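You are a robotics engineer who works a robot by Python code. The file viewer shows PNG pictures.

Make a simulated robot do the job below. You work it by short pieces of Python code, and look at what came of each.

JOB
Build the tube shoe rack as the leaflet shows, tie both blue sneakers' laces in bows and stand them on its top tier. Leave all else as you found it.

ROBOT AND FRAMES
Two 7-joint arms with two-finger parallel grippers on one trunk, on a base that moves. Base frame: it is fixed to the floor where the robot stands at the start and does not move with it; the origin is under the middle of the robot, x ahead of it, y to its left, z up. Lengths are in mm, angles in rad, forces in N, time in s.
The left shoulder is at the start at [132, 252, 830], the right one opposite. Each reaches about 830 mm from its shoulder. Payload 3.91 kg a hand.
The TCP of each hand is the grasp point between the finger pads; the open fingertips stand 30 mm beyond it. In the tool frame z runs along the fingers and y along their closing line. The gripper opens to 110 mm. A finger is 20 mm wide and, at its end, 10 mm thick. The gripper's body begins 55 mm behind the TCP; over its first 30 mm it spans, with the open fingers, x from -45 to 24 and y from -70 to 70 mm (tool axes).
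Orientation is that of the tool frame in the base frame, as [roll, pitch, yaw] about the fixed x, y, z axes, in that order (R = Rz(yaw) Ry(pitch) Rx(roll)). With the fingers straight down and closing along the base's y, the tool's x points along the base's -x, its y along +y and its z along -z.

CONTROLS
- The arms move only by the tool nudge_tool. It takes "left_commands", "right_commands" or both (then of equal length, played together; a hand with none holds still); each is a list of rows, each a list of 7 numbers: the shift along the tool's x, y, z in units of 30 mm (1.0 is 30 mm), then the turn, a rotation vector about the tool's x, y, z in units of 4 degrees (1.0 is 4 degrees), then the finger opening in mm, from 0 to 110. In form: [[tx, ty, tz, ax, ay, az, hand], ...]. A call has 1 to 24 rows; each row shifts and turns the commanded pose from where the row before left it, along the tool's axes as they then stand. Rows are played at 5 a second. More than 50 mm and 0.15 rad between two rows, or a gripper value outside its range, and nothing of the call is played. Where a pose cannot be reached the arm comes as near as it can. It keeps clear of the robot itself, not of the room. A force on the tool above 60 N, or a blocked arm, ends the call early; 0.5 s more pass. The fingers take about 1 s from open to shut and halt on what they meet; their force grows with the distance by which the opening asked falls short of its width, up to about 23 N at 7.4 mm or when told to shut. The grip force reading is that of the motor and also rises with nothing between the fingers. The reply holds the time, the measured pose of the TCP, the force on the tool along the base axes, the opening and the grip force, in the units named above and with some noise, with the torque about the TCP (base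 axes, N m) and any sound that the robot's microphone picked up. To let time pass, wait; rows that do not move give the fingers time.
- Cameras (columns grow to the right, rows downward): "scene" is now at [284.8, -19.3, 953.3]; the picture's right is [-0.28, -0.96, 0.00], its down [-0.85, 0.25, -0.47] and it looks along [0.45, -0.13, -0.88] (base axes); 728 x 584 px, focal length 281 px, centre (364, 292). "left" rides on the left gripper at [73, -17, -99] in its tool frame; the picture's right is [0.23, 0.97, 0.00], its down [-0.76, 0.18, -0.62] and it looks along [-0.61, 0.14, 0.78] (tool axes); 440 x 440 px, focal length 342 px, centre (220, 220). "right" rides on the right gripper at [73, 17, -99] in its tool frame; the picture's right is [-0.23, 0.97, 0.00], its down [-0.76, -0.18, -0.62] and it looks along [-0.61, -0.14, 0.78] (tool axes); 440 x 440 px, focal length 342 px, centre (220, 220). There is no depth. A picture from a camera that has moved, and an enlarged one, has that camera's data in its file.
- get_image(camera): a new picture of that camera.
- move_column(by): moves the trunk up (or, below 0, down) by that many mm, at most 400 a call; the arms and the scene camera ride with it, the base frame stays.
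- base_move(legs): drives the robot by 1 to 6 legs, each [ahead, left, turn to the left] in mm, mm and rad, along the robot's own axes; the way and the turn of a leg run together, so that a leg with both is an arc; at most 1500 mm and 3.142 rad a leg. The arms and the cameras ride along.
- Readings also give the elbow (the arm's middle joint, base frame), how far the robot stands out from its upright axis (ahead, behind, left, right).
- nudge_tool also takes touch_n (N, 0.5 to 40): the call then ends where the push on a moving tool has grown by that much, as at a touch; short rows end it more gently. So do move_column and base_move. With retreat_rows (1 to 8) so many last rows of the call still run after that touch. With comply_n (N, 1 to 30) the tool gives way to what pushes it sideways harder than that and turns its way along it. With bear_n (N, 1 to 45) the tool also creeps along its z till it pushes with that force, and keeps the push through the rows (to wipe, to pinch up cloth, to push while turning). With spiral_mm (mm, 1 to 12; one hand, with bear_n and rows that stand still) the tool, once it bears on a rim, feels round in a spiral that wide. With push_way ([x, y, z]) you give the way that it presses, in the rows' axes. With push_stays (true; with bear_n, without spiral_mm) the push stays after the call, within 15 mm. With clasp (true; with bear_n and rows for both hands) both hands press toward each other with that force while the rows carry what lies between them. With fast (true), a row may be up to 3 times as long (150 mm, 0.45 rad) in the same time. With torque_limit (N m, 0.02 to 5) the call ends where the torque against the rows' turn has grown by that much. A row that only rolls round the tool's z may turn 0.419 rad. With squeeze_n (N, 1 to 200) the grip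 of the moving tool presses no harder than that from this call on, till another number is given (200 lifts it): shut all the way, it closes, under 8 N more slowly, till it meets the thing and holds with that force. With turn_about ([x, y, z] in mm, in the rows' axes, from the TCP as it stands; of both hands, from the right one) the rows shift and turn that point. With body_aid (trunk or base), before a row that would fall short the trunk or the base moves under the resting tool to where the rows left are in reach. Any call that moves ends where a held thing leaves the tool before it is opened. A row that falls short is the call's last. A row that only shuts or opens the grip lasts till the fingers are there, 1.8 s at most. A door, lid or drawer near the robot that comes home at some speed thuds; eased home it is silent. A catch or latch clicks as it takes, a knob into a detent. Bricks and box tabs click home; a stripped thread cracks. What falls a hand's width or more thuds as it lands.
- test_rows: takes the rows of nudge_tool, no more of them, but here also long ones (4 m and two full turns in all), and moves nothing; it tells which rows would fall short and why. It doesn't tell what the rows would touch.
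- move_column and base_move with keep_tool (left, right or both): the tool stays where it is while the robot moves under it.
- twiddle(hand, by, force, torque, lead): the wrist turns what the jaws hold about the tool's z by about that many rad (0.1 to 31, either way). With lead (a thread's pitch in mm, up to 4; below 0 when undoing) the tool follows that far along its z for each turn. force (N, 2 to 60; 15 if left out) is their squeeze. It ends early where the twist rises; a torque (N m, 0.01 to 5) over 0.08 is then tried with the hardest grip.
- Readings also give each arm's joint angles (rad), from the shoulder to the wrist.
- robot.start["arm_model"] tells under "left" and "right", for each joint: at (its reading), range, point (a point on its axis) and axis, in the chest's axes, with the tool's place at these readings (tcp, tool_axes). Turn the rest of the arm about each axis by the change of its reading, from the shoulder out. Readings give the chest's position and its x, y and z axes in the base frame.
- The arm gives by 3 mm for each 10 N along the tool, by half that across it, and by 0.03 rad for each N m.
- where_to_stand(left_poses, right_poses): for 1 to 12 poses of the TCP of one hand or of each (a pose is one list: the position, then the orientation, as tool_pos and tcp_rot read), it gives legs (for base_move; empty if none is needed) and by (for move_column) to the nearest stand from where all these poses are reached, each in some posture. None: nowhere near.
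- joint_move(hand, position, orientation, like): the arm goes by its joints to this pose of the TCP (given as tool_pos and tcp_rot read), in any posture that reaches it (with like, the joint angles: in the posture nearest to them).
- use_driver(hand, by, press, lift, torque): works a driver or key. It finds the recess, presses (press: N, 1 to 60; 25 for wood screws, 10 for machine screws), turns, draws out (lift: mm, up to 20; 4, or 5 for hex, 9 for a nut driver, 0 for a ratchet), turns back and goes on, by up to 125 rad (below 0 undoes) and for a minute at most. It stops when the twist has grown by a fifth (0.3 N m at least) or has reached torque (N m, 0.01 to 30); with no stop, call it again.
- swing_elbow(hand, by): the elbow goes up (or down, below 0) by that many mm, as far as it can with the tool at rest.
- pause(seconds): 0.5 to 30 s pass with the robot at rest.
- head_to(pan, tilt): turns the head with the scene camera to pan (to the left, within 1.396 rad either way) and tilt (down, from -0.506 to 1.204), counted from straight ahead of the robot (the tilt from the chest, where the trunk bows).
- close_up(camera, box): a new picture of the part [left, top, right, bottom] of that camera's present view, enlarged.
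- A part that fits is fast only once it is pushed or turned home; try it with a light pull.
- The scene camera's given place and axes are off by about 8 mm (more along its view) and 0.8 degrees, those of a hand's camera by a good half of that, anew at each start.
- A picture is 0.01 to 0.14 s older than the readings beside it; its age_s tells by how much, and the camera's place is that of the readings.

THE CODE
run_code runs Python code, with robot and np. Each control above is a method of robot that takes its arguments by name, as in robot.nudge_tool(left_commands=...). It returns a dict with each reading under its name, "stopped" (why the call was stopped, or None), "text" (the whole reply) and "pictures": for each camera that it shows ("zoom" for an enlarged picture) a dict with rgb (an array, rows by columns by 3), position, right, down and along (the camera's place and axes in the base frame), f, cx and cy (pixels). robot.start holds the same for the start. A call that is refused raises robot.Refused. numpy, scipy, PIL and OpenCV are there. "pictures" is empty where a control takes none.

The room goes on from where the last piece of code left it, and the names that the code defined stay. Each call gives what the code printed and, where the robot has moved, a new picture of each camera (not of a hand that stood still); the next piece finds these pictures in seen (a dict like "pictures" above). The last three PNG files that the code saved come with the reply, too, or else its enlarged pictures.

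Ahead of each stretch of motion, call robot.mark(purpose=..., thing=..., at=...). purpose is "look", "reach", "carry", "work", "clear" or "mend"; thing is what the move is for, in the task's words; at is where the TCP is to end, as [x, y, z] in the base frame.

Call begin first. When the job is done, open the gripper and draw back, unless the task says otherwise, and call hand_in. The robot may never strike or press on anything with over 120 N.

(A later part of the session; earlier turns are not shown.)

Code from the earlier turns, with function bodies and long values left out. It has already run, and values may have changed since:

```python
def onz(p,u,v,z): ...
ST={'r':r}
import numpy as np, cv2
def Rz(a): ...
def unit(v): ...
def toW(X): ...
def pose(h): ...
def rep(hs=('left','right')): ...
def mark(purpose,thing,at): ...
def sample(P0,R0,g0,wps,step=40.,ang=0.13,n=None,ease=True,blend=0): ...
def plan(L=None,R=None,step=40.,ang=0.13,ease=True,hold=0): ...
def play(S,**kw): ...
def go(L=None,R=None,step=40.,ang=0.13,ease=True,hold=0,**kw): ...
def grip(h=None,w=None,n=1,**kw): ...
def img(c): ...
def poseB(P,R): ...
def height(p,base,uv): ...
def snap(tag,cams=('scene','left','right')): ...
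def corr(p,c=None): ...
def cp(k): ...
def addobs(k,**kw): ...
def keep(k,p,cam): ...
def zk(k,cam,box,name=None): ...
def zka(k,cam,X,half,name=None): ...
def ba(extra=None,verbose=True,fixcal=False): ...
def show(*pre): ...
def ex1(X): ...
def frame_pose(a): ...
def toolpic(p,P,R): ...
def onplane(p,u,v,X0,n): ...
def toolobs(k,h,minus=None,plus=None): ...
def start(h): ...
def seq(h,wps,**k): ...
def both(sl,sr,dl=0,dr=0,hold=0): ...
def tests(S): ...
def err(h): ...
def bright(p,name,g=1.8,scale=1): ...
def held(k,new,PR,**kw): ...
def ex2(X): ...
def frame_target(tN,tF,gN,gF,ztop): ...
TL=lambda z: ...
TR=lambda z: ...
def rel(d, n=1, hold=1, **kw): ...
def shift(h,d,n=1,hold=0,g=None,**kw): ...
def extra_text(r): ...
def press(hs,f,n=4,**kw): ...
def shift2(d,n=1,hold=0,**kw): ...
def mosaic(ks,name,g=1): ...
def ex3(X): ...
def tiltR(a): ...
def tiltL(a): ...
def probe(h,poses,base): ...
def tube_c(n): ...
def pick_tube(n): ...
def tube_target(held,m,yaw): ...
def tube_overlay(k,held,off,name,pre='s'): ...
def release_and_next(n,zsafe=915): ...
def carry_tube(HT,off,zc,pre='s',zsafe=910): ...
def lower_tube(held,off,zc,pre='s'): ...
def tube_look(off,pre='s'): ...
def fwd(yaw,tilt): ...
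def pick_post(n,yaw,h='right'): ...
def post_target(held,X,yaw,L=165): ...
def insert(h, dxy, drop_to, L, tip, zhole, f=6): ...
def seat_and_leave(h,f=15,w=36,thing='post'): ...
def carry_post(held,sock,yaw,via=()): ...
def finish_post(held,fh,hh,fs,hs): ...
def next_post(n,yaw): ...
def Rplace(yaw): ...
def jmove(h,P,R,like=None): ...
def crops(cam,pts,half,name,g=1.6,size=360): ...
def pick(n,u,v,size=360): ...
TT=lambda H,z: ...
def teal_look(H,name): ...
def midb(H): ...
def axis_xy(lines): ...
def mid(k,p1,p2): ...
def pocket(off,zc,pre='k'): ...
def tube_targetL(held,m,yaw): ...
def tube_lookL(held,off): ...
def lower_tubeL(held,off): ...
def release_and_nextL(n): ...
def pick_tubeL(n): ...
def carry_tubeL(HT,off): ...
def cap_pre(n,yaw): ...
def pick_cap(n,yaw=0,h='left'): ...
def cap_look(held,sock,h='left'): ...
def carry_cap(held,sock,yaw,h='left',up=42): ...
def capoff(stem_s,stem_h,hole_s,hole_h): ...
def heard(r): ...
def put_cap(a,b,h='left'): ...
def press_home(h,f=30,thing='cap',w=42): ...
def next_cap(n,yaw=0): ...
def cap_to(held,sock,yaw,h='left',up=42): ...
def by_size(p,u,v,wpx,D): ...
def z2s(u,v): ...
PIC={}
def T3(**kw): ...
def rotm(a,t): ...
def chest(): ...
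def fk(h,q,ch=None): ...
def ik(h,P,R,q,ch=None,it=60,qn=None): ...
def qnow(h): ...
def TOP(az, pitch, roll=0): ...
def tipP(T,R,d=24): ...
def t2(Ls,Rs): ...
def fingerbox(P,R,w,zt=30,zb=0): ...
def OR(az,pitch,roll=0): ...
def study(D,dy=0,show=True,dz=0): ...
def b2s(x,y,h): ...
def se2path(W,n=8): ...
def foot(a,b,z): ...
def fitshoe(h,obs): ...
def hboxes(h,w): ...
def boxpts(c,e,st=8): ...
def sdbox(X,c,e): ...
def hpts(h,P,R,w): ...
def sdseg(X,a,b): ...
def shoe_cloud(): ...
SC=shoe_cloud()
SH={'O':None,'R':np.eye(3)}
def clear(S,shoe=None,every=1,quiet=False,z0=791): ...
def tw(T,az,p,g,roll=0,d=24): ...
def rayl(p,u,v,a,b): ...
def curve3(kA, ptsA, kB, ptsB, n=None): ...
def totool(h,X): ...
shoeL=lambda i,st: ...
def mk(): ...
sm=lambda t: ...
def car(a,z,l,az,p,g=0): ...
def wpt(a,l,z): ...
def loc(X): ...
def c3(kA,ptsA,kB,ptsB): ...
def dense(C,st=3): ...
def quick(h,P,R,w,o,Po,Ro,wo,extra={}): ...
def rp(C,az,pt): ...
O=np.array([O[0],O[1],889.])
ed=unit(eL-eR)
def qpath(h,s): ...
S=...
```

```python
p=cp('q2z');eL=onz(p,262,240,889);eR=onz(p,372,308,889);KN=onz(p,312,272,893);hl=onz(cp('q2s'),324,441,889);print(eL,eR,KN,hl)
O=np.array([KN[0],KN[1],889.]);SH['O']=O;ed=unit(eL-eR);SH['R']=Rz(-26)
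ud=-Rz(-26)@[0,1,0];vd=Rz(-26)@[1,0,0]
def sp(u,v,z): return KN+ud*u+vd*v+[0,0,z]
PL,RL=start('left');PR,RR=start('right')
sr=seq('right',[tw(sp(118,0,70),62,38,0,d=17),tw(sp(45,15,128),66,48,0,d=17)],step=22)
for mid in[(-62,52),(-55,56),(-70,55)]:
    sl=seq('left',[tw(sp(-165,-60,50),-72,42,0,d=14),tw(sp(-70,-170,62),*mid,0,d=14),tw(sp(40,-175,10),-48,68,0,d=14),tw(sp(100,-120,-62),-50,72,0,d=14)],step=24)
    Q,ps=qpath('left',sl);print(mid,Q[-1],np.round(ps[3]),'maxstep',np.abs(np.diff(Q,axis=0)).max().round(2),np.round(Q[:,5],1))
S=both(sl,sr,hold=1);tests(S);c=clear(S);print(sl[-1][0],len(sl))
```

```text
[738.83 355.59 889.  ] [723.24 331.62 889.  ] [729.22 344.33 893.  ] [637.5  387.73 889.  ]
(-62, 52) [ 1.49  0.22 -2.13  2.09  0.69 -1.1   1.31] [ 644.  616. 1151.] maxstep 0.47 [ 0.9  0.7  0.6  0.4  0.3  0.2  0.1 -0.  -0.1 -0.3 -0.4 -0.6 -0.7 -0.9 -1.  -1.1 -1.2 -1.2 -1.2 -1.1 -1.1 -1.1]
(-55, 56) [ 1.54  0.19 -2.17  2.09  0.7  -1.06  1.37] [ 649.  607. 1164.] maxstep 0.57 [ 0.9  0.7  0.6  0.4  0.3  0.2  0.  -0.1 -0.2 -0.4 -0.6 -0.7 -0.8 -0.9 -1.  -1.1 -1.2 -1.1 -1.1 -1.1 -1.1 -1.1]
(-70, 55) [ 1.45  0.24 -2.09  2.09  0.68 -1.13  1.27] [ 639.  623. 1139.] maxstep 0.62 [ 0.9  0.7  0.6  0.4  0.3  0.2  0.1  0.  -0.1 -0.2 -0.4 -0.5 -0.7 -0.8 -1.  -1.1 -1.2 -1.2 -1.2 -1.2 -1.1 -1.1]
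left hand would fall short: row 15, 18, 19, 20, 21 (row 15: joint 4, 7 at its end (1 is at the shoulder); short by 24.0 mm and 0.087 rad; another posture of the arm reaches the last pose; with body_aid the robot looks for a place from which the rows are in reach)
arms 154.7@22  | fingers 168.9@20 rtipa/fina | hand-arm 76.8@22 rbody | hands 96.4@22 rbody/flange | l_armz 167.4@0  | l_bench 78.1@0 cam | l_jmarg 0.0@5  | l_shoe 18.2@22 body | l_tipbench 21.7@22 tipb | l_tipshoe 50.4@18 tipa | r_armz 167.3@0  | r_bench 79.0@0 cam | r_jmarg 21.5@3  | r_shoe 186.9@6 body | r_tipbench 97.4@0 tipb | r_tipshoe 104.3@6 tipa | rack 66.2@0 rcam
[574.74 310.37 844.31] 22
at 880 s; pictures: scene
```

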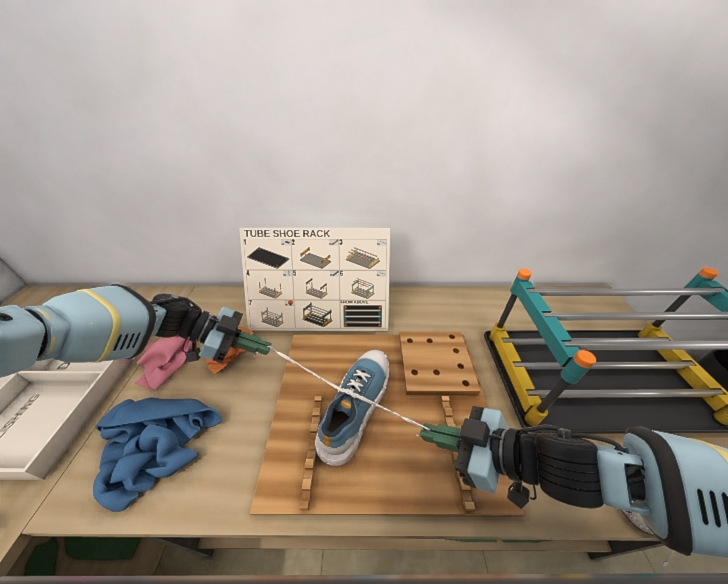

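```python
def usp(X): X=np.array(X)-KN;return np.round(np.stack([X@ud,X@vd,X[...,2]],-1),1)
def jpath(h,qs,n,g=0):
    qs=np.array(qs);t=np.linspace(0,len(qs)-1,n+1)[1:];out=[]
    p0,r0,_,_=fk(h,qs[0]);P0,R0=start(h)
    for x in t:
        q=np.array([np.interp(x,np.arange(len(qs)),qs[:,k]) for k in range(7)]);p_,r_,_,_=fk(h,q);out.append((p_+P0-p0,r_,g))
    return out
q0=qnow('left')
Pm,Rm,_=tw(sp(-75,-85,95),-55,72,0,d=14)
qm,e,ps=ik('left',Pm,Rm,np.array([1.6,0.6,-2.0,1.8,0.6,-0.7,0.9]),qn=np.array([1.6,0.6,-2.0,1.8,0.5,-0.7,0.9]));print(qm,e,ps[3])
s1=jpath('left',[q0,qm],16)
print(usp([P+R[:,2]*14 for P,R,g in s1]).tolist())
s2=sample(*s1[-1],[tw(sp(50,-105,75),-55,74,0,d=14),tw(sp(132,-88,-58),-55,76,0,d=14)],step=24)
sr=seq('right',[tw(sp(135,35,15),68,36,0,d=17),tw(sp(95,92,40),85,42,0,d=17)],step=16)
S=both(s1+s2,sr,hold=1);print(len(S['left']));tests({'left':s1});tests(S);c=clear(S)
```

```text
[ 1.88  0.8  -1.96  2.23  1.3  -1.01  0.54] 5.259658113731829e-13 [ 579.88  787.42 1272.25]
[[-223.5, 36.5, 17.1], [-212.1, 57.7, 32.7], [-202.2, 75.2, 47.6], [-193.3, 88.8, 61.0], [-185.1, 98.3, 72.4], [-176.9, 103.7, 81.5], [-168.4, 104.8, 88.1], [-159.3, 101.5, 92.3], [-149.2, 93.7, 94.5], [-138.2, 81.2, 94.9], [-126.4, 64.1, 94.1], [-114.3, 42.3, 92.8], [-102.4, 16.0, 91.6], [-91.3, -14.6, 91.1], [-81.8, -48.9, 91.8], [-74.7, -86.4, 94.3]]
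30
every row is in reach
every row is in reach
arms 193.7@28  | fingers 159.4@23 rtipa/tipa | hand-arm 122.4@29 rbody | hands 113.7@28 rbody/dark | l_armz 166.0@0  | l_bench 76.8@0 cam | l_jmarg 0.0@13  | l_shoe 30.3@27 body | l_tipbench 26.1@29 tipb | l_tipshoe 49.5@23 tipa | r_armz 159.9@0  | r_bench 71.5@0 cam | r_jmarg 0.0@7  | r_shoe 167.6@8 body | r_tipbench 90.4@0 tipb | r_tipshoe 82.6@8 tipb | rack 27.8@5 rarm
at 880 s; pictures: scene
```

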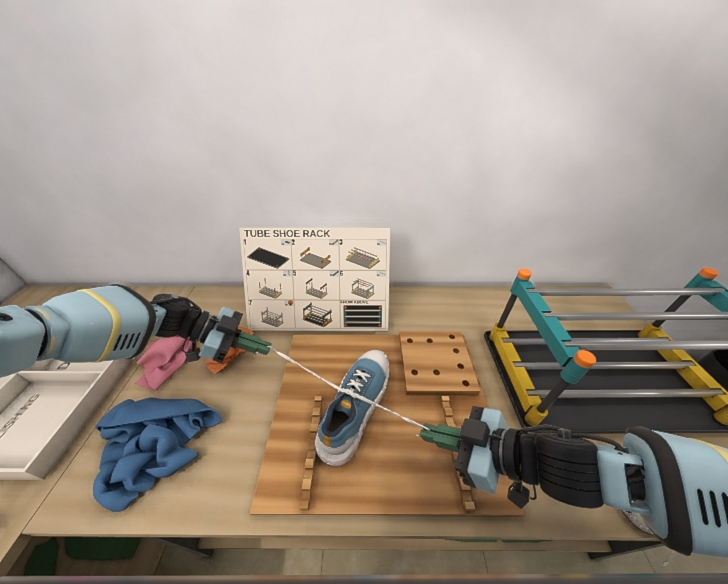

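```python
def azp(R): z=R[:,2];return round(np.degrees(np.arctan2(z[1],z[0]))),round(np.degrees(np.arcsin(-z[2]))),round(np.degrees(np.arcsin(R[2,1])))
print([azp(R) for P,R,g in s1])
PL,RL=start('left');pad0=PL+RL[:,2]*14
for mid in([-150,-10,70],[-150,30,80]):
    pads=sample(pad0,RL,0,[(sp(*mid),RL,0),(sp(-75,-85,95),RL,0)],n=16,ease=False)
    s1b=[(a[0]-b[1][:,2]*14,b[1],0) for a,b in zip(pads,s1)]
    Q,ps=qpath('left',s1b+s2);print(Q[15],Q[-1],'maxstep',np.abs(np.diff(Q,axis=0)).max().round(2))
    tests({'left':s1b});tests({'left':s1b+s2})
P,R=pose('right')
for qn in([0.5,0.9,-1.0,2.1,0.9,-0.7,0],[0.7,1.0,-1.2,2.1,0.6,-0.6,0.3]):
    q,e,ps=ik('right',P,R,qnow('right'),qn=np.array(qn),it=120);print(q,ps[3])
print(ST['all']['right_elbow'],toW(ST['all']['right_elbow']),toW(ST['all']['left_elbow']))
```

```text
[(-82, 31, 3), (-76, 28, 5), (-71, 26, 6), (-66, 25, 7), (-61, 24, 7), (-58, 25, 6), (-54, 26, 5), (-51, 29, 4), (-49, 32, 3), (-48, 36, 2), (-47, 41, 2), (-47, 46, 1), (-48, 52, 1), (-49, 58, 0), (-52, 65, 0), (-55, 72, 0)]
[ 2.22  0.62 -2.36  2.23  1.36 -0.69  0.65] [ 1.71 -0.04 -2.25  1.93  0.96 -0.87  1.3 ] maxstep 0.2
every row is in reach
every row is in reach
[ 2.36  0.48 -2.54  2.23  1.38 -0.49  0.72] [ 1.79 -0.11 -2.33  1.93  0.97 -0.77  1.39] maxstep 0.24
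every row is in reach
every row is in reach
[ 0.37  1.01 -0.91  2.23  0.76 -0.46 -0.03] [ 385.42 -204.67 1059.78]
[ 0.61  1.08 -1.2   2.23  0.55 -0.36  0.26] [ 415.78 -215.55 1089.36]
[-385.8, -2142.5, 1125.8] [ 450.09 -218.47 1125.8 ] [ 593.54  764.2  1190.9 ]
at 880 s; pictures: scene
```

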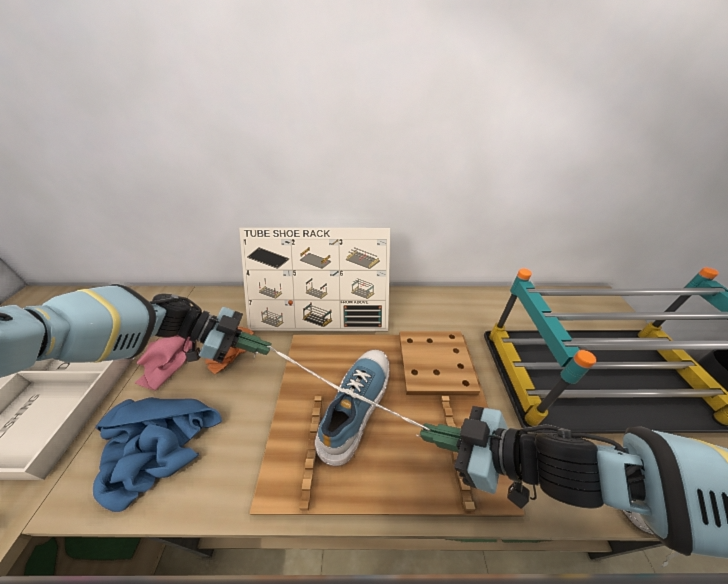

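```python
pads=sample(pad0,RL,0,[(sp(-150,-10,70),RL,0),(sp(-75,-85,95),RL,0)],n=16,ease=False)
s1b=[(a[0]-b[1][:,2]*14,b[1],0) for a,b in zip(pads,s1)]
sr=seq('right',[tw(sp(132,35,20),60,48,0,d=17),tw(sp(98,82,48),66,58,0,d=17)],step=14)
Q,ps=qpath('right',sr);print(Q[-1],ps[3])
S=both(s1b+s2,sr,hold=1);c=clear(S)
mark('work','long lace of the left sneaker (lay it to the near right)',s2[-1][0])
if tests(S) and c['rack'][0]>20:
    r=play({h:s[:16] for h,s in S.items()});rep()
    if not r['stopped'] and qnow('left')[5]<-0.2: r=play({h:s[16:] for h,s in S.items()});rep()
    snap('q3');zk('q3z','scene',[310,360,440,490],'a.png')
```

```text
[ 1.78  0.72 -2.03  1.94  1.34 -0.6   0.15] [ 596.81 -134.82 1244.14]
arms 137.0@29  | fingers 154.5@25 rtipa/fina | hand-arm 87.1@28 rbody | hands 84.5@27 ldark/body | l_armz 159.1@0  | l_bench 69.8@0 cam | l_jmarg 20.3@15  | l_shoe 30.3@27 body | l_tipbench 26.1@29 tipb | l_tipshoe 49.5@23 tipa | r_armz 163.7@0  | r_bench 74.7@0 cam | r_jmarg 28.5@0  | r_shoe 159.3@9 body | r_tipbench 90.5@0 tipb | r_tipshoe 84.9@9 tipa | rack 63.0@0 rcam
every row is in reach
left P [682.65 451.56 999.9 ] z [0.183, -0.25, -0.951] y [0.817, 0.576, 0.006] F [-0.14  0.17  0.2 ] T [0.0, 0.03, -0.04] w 2.9 gf 22.5 q [2.03, 0.74, -2.15, 2.23, 1.31, -0.88, 0.6]
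right P [755.57 211.41 954.5 ] z [0.218, 0.488, -0.845] y [-0.913, 0.408, -0.001] F [-0.1   0.27 -0.7 ] T [-0.02, -0.02, -0.01] w 2.7 gf 22.1 q [1.75, 0.73, -2.0, 1.94, 1.33, -0.61, 0.14]
t 883.6 stopped None []
left P [590.61 267.48 846.4 ] z [0.147, -0.199, -0.969] y [0.816, 0.578, 0.004] F [ 0.49  0.11 -0.2 ] T [0.0, -0.02, -0.02] w 2.9 gf 22.8 q [1.59, 0.05, -2.15, 1.92, 0.92, -0.99, 1.2]
right P [755.52 211.55 954.9 ] z [0.218, 0.488, -0.845] y [-0.913, 0.408, -0.001] F [ 0.07 -0.8  -0.3 ] T [0.03, 0.02, 0.0] w 2.7 gf 23.1 q [1.75, 0.73, -2.0, 1.94, 1.33, -0.62, 0.15]
t 887.1 stopped None []
at 889 s; pictures: scene, right, left, a.png
```

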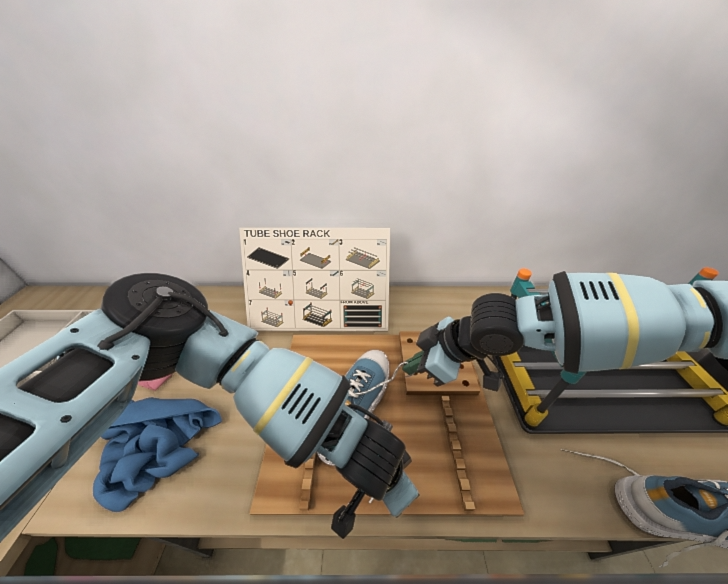

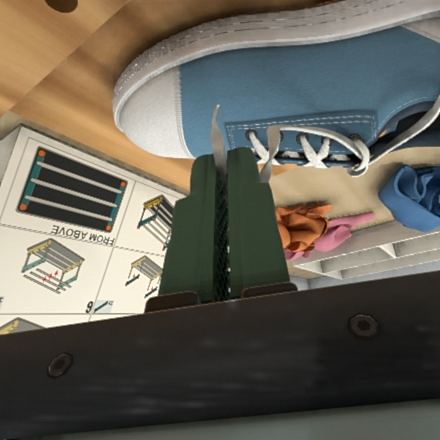

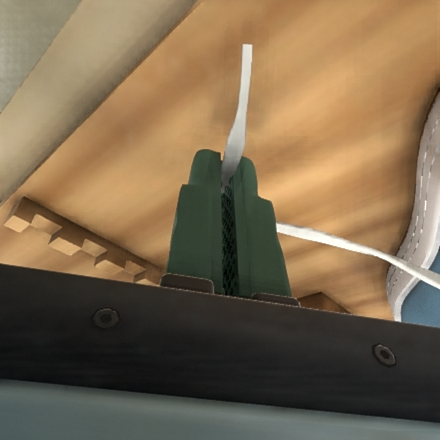

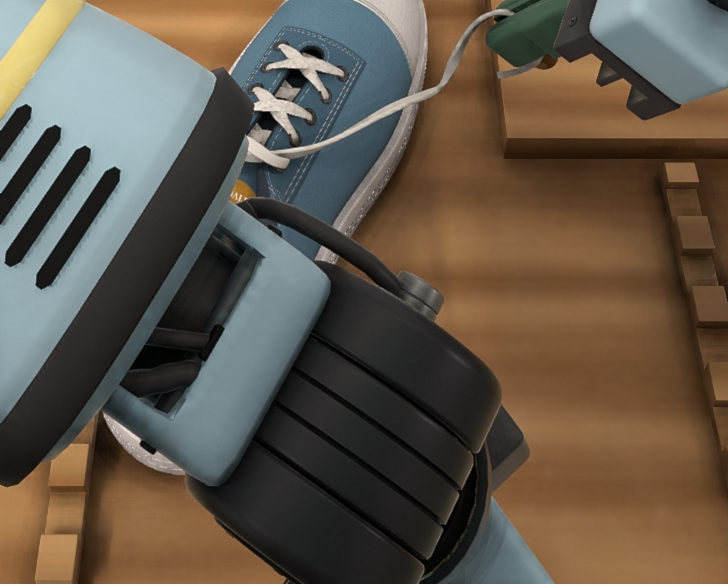

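```python
PL,RL=start('left')
mark('clear','long lace of the left sneaker',sp(-150,-30,110))
r=go(L=[(PL+[0,-2,-14],RL,0)],step=10);r=grip('left',30,n=2)
P1=PL+[0,-2,-14]
sl=seq('left',[(P1+[0,0,70],RL,30),tw(sp(40,-100,75),-58,74,28),tw(sp(-70,-70,105),-70,70,26),tw(sp(-135,-15,100),-80,66,24)],step=28)
S={'left':sl};c=clear(S)
if tests(S): r=play(S);rep();snap('q4');zk('q4z','scene',[310,360,440,500],'a.png');zk('q4z2','scene',[325,370,385,420],'b.png')
print(toW(ST['all']['left_elbow']),toW(ST['all']['right_elbow']))
```

```text
arms 123.2@2  | fingers 139.6@2 rtipa/fina | hand-arm 86.4@0 rbody | hands 71.3@2 ldark/body | l_armz 184.8@0  | l_bench 105.8@0 body | l_jmarg 22.3@7  | l_shoe 32.6@0 body | l_tipbench 27.0@0 tipb | l_tipshoe 48.9@5 tipa | rack 92.2@15 rarm
every row is in reach
left P [ 772.77  484.29 1014.2 ] z [0.079, -0.4, -0.913] y [0.984, 0.178, 0.007] F [-0.08 -0.41  0.3 ] T [-0.02, -0.01, 0.01] w 24.5 gf 0.1 q [1.94, 0.8, -2.02, 1.85, 1.82, -0.85, -0.49]
right P [756.31 212.06 956.4 ] z [0.218, 0.488, -0.845] y [-0.913, 0.408, -0.001] F [-0.36  0.17  0.2 ] T [0.0, 0.0, 0.0] w 2.7 gf 22.5 q [1.75, 0.73, -2.0, 1.94, 1.33, -0.62, 0.15]
t 896.6 stopped None []
[ 575.51  794.4  1285.4 ] [ 594.65 -137.02 1239.3 ]
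at 899 s; pictures: scene, left, a.png, b.png
```

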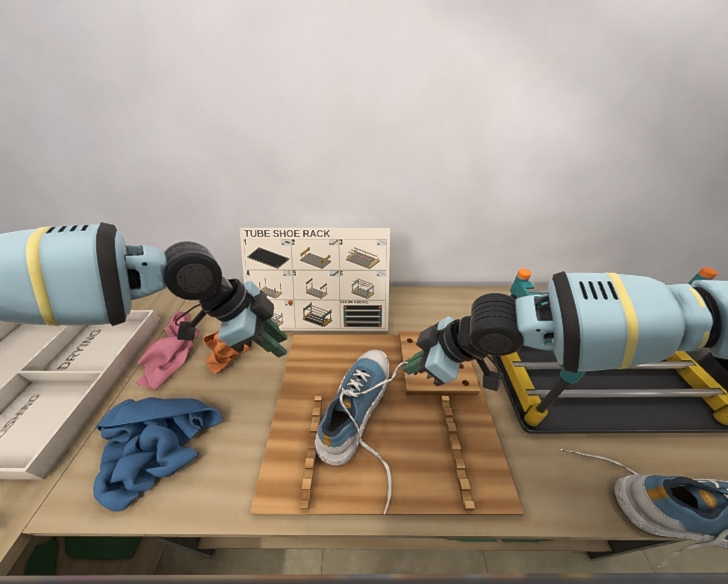

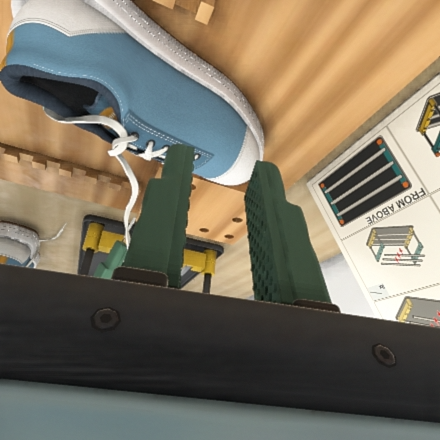

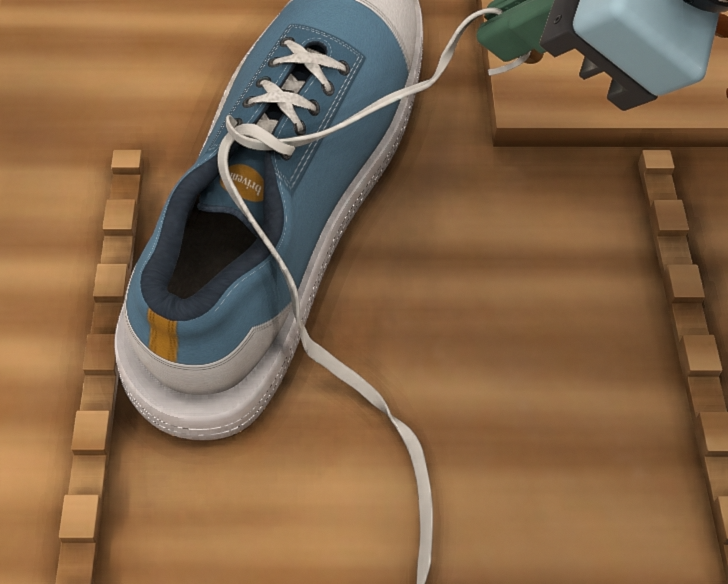

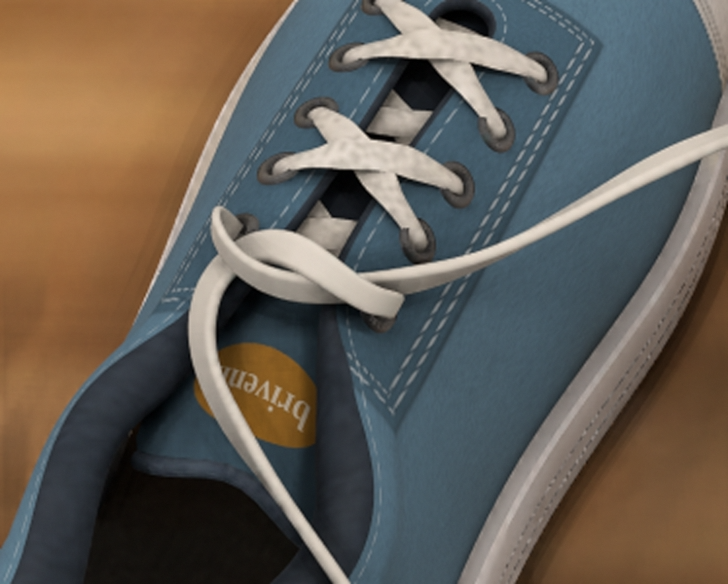

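```python
zk('q4lz','left',[70,95,180,205],'a.png');zk('q4rz','right',[300,100,410,210],'b.png')
print(usp(c3('q4z2',[(220,215),(262,240),(320,262),(398,303),(300,290),(205,300),(215,400),(450,268)],'q4lz',[(230,170),(215,190),(200,215),(180,225),(165,215)])))
```

```text
res [2.6, 1.4, 1.4, 0.0, 0.0, 7.0, 21.2, 8.4]
[[-13.3  -5.2  12.4]
 [ -6.5  -2.6   6.2]
 [  2.5   1.6  -1. ]
 [ 15.2   7.  -12.6]
 [  3.1  -6.    3.9]
 [ -9.  -14.6  11.9]
 [ -2.4 -18.6   4.4]
 [ 20.9  13.2 -14.3]]
at 902 s; pictures: a.png, b.png
```

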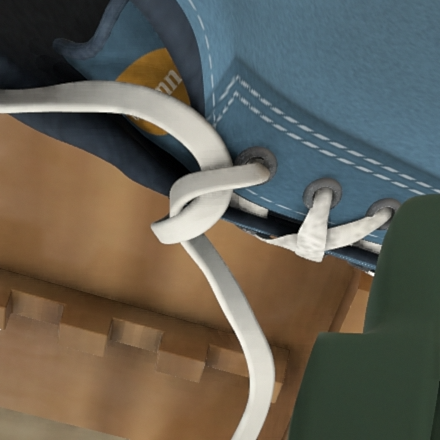

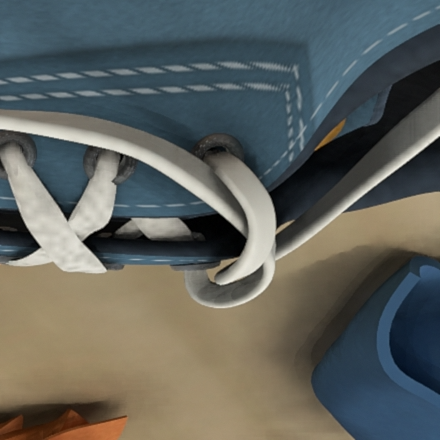

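```python
for n_,kw in dict(eL=dict(q4z2=(247,226),q4lz=(257,163)),eR=dict(q4z2=(378,318),q4rz=(217,150)),e2L=dict(q4z2=(272,170),q4lz=(322,195)),e2R=dict(q4z2=(419,240),q4rz=(108,165)),archL=dict(q4z2=(222,225),q4lz=(180,190)),archR=dict(q4z2=(385,305),q4lz=(158,232))).items():
    X,e=T3(**kw);print(n_,usp(X),e)
def ORs(azr,p,roll=0): return OR(azr-26,p,roll)
res=[]
for h_ in(38,):
  for azb in(-65,-75,-55):
    for pb in(5,14):
      Rb_=ORs(azb,pb);Wc=sp(-10,0,h_);Pb=Wc+Rb_[:,2]*(40-30)
      for azp_ in(35,45,55):
        for pp in(0,8,16):
          for ro in(0,-20,20):
            R=ORs(azp_,pp,ro);far=np.cross([0,0,1],Rb_[:,2]);far=unit(far);Xt=Wc+far*30+[0,0,-26]
            P=Xt-R[:,2]*21
            q=quick('right',P,R,14,'left',Pb,Rb_,3,{'knot':np.array([sp(u,v,6) for u in(-14,0,14) for v in(-5,3)])})
            q['bench']=round(min(v[:,2].min() for v in hpts('right',P,R,14).values())-791,1)
            res.append((min(q['obody']-5,q['shoe'],q['bench']-3,q['ofing']+2,q['knot']+4),h_,azb,pb,azp_,pp,ro,q))
res.sort(key=lambda x:-x[0])
for x in res[:14]: print(x)
```

```text
eL [-14.    3.6  -6.5] [1.7, 1.7]
eR [14.4  1.  -7.9] [0.2, 0.2]
e2L [-16.   17.6  -8.1] [0.4, 0.4]
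e2R [13.9 18.2 -9.3] [0.3, 0.3]
archL [-12.5  -8.1  10.1] [3.6, 3.6]
archR [16.4 -0.4 -1.3] [0.7, 0.7]
(-1.9, 38, -55, 5, 55, 8, 0, {'ofing': -3.9, 'obody': 3.9, 'shoe': 0.4, 'knot': -0.8, 'bench': np.float64(24.5)})
(-2.0999999999999996, 38, -75, 5, 55, 8, 0, {'ofing': -4.1, 'obody': 27.1, 'shoe': 1.7, 'knot': 0.0, 'bench': np.float64(24.5)})
(-3.3, 38, -65, 5, 55, 8, 0, {'ofing': -5.3, 'obody': 19.8, 'shoe': 1.3, 'knot': -1.1, 'bench': np.float64(24.5)})
(-3.3, 38, -75, 5, 45, 8, 0, {'ofing': -5.3, 'obody': 19.8, 'shoe': -3.2, 'knot': -1.0, 'bench': np.float64(24.5)})
(-3.3, 38, -55, 5, 55, 8, 20, {'ofing': -5.3, 'obody': 3.8, 'shoe': -2.3, 'knot': -0.4, 'bench': np.float64(28.7)})
(-3.9000000000000004, 38, -65, 5, 55, 8, 20, {'ofing': -5.9, 'obody': 19.8, 'shoe': -0.1, 'knot': 2.0, 'bench': np.float64(28.7)})
(-4.1, 38, -75, 5, 55, 8, 20, {'ofing': -6.1, 'obody': 28.1, 'shoe': 3.6, 'knot': 3.2, 'bench': np.float64(28.7)})
(-4.4, 38, -55, 14, 55, 8, 20, {'ofing': -6.4, 'obody': 6.6, 'shoe': -2.3, 'knot': -0.4, 'bench': np.float64(28.7)})
(-4.5, 38, -65, 14, 55, 8, 20, {'ofing': -6.5, 'obody': 22.6, 'shoe': -0.1, 'knot': 2.0, 'bench': np.float64(28.7)})
(-4.8, 38, -75, 14, 55, 8, 0, {'ofing': -6.8, 'obody': 30.3, 'shoe': 1.7, 'knot': 0.0, 'bench': np.float64(24.5)})
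(-5.0, 38, -75, 5, 55, 16, 0, {'ofing': -7.0, 'obody': 26.7, 'shoe': 9.0, 'knot': 2.2, 'bench': np.float64(41.7)})
(-5.1, 38, -65, 5, 45, 16, 20, {'ofing': -7.1, 'obody': 2.1, 'shoe': -3.1, 'knot': 3.5, 'bench': np.float64(45.8)})
(-5.1, 38, -65, 14, 45, 16, -20, {'ofing': -7.1, 'obody': 4.1, 'shoe': -4.6, 'knot': -1.7, 'bench': np.float64(33.4)})
(-5.1, 38, -65, 14, 55, 8, 0, {'ofing': -7.1, 'obody': 19.2, 'shoe': 1.3, 'knot': -1.1, 'bench': np.float64(24.5)})
at 902 s; pictures: none, as the robot has not moved
```

```python
import time, inspect
snap('r0')
print([k for k in PIC if k.startswith('r0')])
from PIL import Image
for c in 'slr':
    p=PIC['r0'+c]
    Image.fromarray(p['rgb']).resize((p['rgb'].shape[1]*2,p['rgb'].shape[0]*2),Image.LANCZOS).save(f'r0{c}.png')
```

```text
['r0s', 'r0l', 'r0r']
at 902 s; pictures: r0s.png, r0l.png, r0r.png
```

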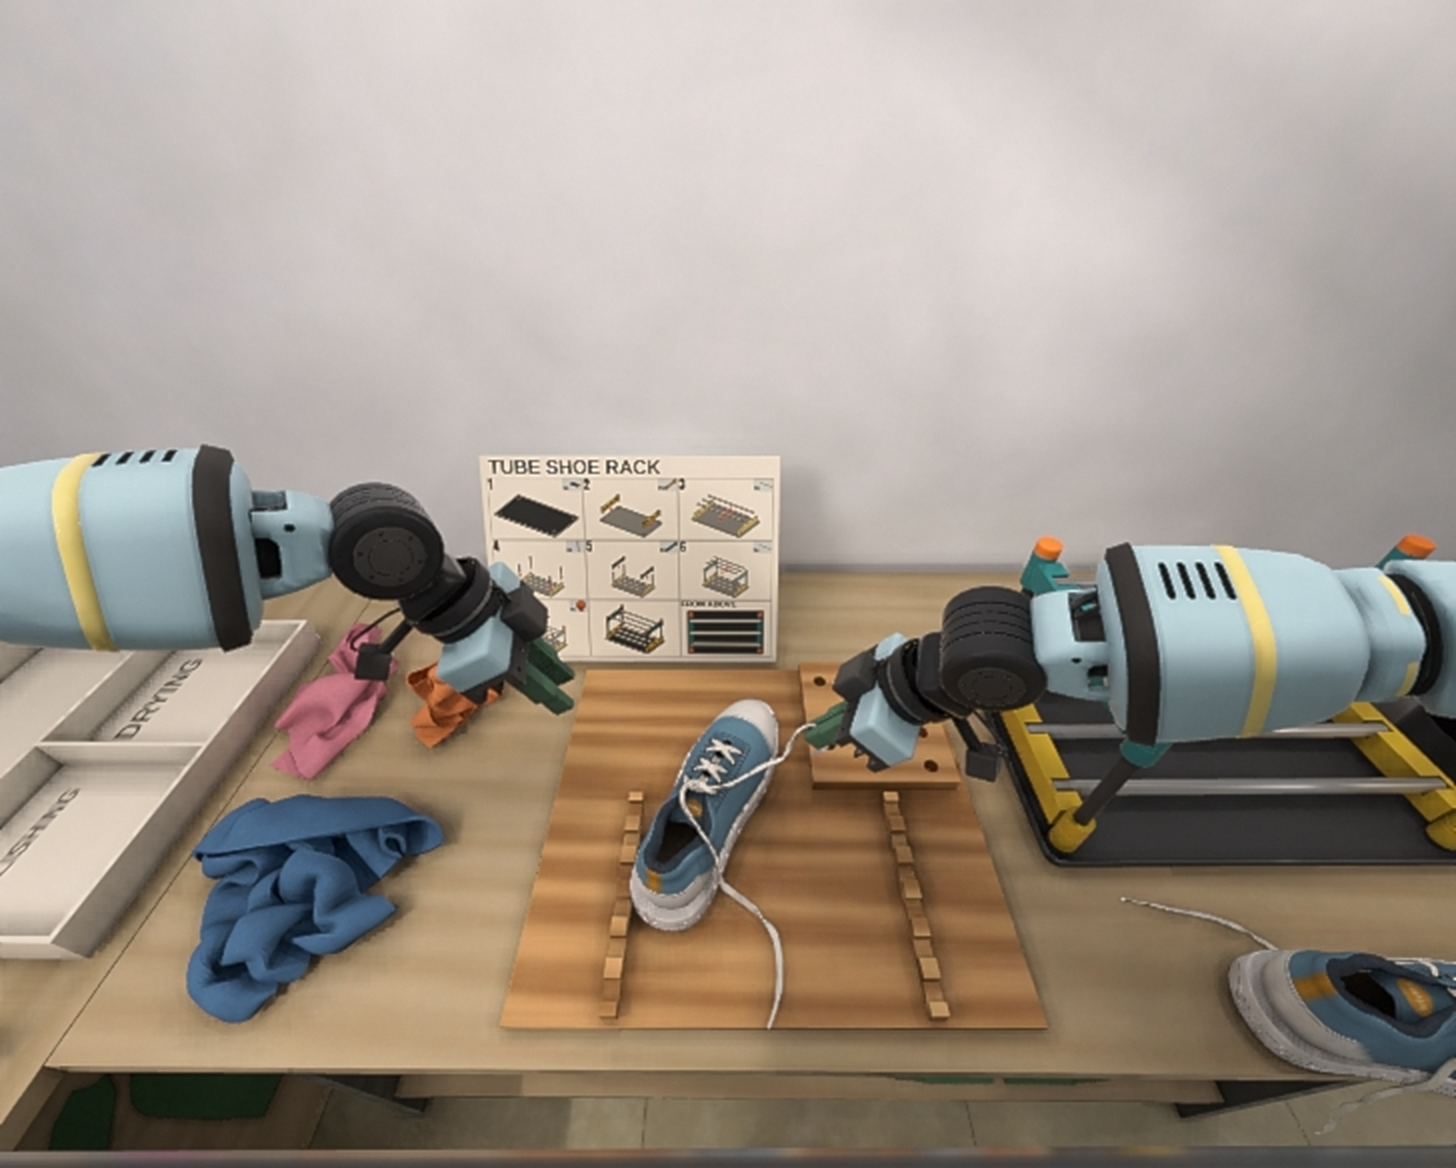

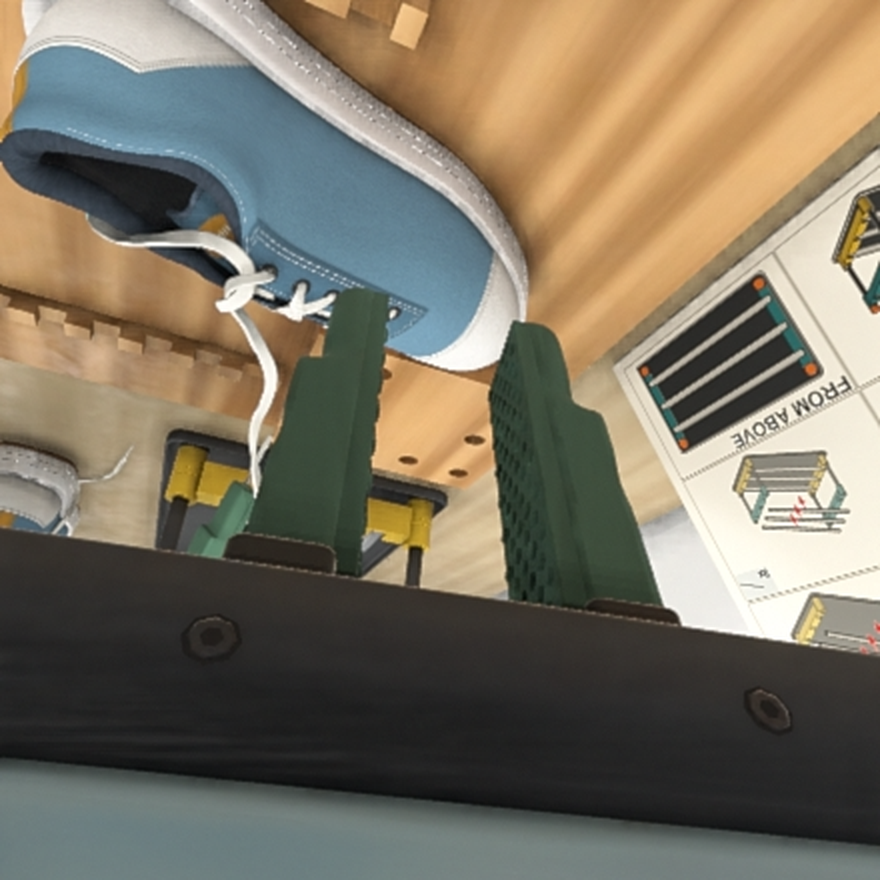

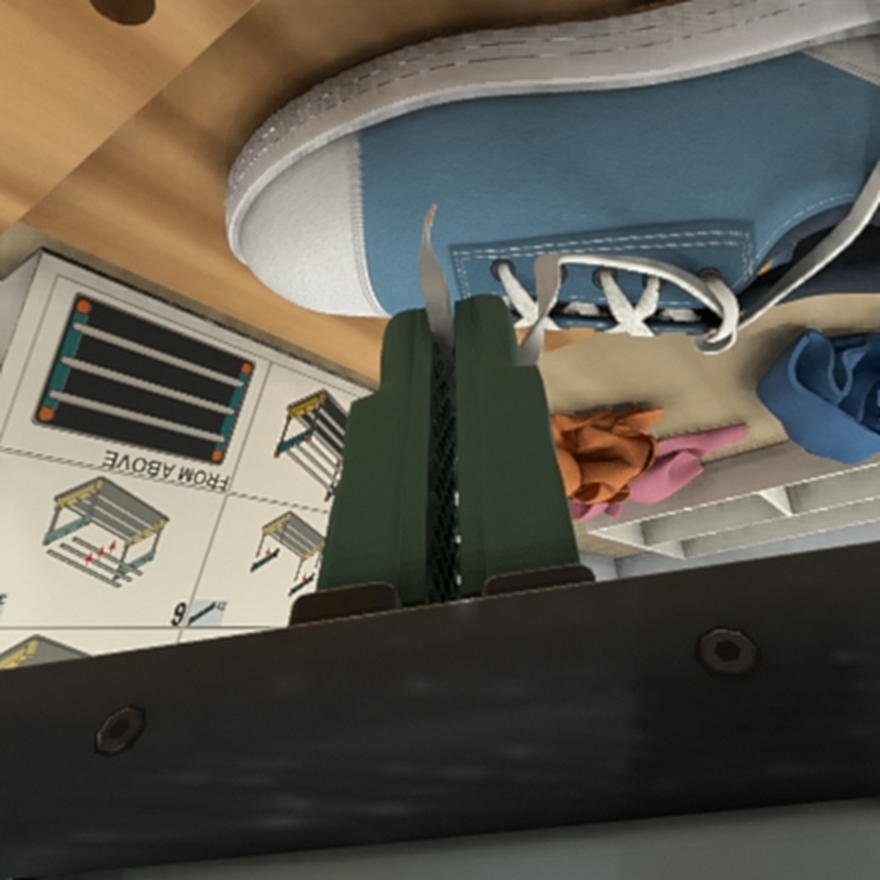

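```python
np.set_printoptions(precision=2,suppress=True,linewidth=160)
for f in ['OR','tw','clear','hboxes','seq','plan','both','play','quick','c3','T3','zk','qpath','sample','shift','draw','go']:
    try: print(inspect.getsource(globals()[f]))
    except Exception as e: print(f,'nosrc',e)
print(OR(0,0,0)); print(OR(0,0,20)); print(OR(90,0,0)); print(OR(0,45,0)); print(ORs(0,0))
print(hboxes('left',2)); print(hboxes('right',2))
print(tw(np.array([700,300,900.]),0,0,10))
print(sp(10,0,0)-KN, sp(0,10,0)-KN)
rep()
```

```text
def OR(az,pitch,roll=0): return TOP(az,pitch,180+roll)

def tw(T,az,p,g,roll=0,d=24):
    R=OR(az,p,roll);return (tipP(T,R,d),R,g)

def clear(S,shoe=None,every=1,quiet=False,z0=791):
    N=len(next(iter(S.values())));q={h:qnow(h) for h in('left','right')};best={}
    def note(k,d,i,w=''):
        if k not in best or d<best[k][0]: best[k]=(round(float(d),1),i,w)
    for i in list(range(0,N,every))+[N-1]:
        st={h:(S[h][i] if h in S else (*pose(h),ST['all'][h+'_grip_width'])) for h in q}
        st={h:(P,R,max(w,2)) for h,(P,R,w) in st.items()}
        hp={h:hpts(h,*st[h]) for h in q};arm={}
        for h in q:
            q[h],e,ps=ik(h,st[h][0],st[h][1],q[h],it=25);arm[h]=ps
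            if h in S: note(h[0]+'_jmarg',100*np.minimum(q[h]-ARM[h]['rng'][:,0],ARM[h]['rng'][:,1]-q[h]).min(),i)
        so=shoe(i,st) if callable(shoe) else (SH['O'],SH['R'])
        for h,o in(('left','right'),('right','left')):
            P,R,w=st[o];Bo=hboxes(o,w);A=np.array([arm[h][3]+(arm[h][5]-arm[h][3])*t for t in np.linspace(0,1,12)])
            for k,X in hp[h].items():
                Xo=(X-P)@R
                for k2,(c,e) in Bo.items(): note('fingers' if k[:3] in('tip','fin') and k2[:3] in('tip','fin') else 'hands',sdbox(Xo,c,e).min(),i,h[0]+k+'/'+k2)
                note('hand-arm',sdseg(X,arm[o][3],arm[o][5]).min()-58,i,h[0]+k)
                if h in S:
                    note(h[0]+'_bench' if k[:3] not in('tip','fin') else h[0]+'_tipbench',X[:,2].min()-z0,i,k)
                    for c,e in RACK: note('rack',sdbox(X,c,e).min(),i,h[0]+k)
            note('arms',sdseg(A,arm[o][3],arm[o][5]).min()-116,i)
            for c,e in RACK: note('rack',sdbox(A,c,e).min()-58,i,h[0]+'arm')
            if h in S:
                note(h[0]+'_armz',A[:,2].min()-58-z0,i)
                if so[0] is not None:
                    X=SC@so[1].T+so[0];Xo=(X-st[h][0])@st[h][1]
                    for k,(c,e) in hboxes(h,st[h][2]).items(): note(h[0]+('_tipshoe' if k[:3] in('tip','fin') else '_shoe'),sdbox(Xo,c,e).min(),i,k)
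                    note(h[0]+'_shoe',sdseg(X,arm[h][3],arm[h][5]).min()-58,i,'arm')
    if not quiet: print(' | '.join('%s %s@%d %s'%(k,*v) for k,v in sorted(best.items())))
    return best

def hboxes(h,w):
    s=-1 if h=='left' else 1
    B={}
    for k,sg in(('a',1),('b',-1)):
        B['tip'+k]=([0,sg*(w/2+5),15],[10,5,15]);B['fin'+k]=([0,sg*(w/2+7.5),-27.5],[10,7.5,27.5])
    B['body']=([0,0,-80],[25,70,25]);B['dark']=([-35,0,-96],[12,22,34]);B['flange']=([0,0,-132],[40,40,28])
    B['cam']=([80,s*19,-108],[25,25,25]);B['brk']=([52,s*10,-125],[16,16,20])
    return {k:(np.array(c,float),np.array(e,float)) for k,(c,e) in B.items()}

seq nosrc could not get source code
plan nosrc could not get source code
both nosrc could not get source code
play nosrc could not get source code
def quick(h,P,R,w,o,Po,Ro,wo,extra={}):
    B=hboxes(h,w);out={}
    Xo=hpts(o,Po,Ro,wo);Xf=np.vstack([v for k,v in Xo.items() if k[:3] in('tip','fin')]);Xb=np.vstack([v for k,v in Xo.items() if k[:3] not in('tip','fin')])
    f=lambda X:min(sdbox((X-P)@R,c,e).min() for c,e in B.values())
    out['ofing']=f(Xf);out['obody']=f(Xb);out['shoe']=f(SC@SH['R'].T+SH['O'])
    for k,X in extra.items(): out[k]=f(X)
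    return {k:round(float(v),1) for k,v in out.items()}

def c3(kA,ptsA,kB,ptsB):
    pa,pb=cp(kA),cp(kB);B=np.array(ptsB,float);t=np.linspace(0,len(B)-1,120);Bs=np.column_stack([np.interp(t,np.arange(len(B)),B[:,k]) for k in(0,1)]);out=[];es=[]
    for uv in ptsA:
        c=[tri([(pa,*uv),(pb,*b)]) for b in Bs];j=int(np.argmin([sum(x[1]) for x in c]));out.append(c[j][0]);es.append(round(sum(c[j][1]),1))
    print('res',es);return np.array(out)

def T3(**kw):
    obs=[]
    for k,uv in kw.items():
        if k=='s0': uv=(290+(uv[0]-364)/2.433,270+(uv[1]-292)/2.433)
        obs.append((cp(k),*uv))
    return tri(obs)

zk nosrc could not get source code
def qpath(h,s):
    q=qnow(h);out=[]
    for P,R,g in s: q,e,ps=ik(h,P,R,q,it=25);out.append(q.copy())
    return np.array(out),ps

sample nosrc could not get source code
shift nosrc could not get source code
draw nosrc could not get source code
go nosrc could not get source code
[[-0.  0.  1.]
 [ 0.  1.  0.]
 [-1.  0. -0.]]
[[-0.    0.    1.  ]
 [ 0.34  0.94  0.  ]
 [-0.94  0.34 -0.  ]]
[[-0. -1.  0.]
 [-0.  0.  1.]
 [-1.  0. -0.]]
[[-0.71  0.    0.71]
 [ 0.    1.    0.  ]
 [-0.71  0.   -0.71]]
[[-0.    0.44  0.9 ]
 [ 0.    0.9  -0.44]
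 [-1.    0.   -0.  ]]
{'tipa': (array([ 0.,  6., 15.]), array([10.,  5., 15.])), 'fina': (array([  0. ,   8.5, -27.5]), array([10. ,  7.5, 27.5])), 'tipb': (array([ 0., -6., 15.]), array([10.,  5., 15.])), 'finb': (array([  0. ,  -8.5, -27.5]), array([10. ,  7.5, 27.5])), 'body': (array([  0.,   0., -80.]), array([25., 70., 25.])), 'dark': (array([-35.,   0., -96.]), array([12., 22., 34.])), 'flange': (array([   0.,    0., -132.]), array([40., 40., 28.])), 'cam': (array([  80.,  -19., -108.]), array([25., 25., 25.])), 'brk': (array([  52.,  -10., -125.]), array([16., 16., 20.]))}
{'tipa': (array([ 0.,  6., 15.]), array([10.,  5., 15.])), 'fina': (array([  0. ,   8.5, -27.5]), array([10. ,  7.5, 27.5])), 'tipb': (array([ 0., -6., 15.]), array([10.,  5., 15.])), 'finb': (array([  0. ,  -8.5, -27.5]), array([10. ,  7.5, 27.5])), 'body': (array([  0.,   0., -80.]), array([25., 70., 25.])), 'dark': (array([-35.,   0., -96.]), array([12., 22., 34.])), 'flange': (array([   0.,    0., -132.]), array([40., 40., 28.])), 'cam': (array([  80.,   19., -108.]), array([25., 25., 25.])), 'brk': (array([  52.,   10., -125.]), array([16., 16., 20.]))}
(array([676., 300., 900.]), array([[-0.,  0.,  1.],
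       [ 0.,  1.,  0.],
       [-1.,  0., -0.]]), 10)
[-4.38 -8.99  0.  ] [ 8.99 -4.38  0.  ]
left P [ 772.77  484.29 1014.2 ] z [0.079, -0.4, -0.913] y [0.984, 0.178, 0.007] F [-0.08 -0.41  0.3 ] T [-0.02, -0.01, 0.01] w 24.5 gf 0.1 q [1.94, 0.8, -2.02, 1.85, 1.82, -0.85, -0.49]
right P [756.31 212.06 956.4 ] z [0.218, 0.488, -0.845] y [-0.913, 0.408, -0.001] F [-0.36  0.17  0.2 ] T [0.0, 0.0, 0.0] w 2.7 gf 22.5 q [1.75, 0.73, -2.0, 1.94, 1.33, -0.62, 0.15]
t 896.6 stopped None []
at 902 s; pictures: none, as the robot has not moved
```

```python
zk('r1s','scene',(305,345,425,441),'r1s.png')
zk('r1l','left',(70,90,170,190),'r1l.png')
zk('r1r','right',(290,90,410,210),'r1r.png')
for k in ('r1s','r1l','r1r'):
    p=cp(k); print(k,p['rgb'].shape,p['position'],p['f'])
import shutil,os
print(shutil.which('gcc'),shutil.which('cc'),os.cpu_count())
print(SC.shape, SC.min(0), SC.max(0))
```

```text
r1s (584, 728, 3) [ 432.49  312.64 1431.37] 1705.5
r1l (440, 440, 3) [ 734.69  590.95 1073.63] 1506.4
r1r (440, 440, 3) [ 696.02  114.39 1000.68] 1255.4
None None 2
(2146, 3) [-113.    -51.98  -95.  ] [179.    51.98   3.  ]
at 902 s; pictures: r1s.png, r1l.png, r1r.png
```

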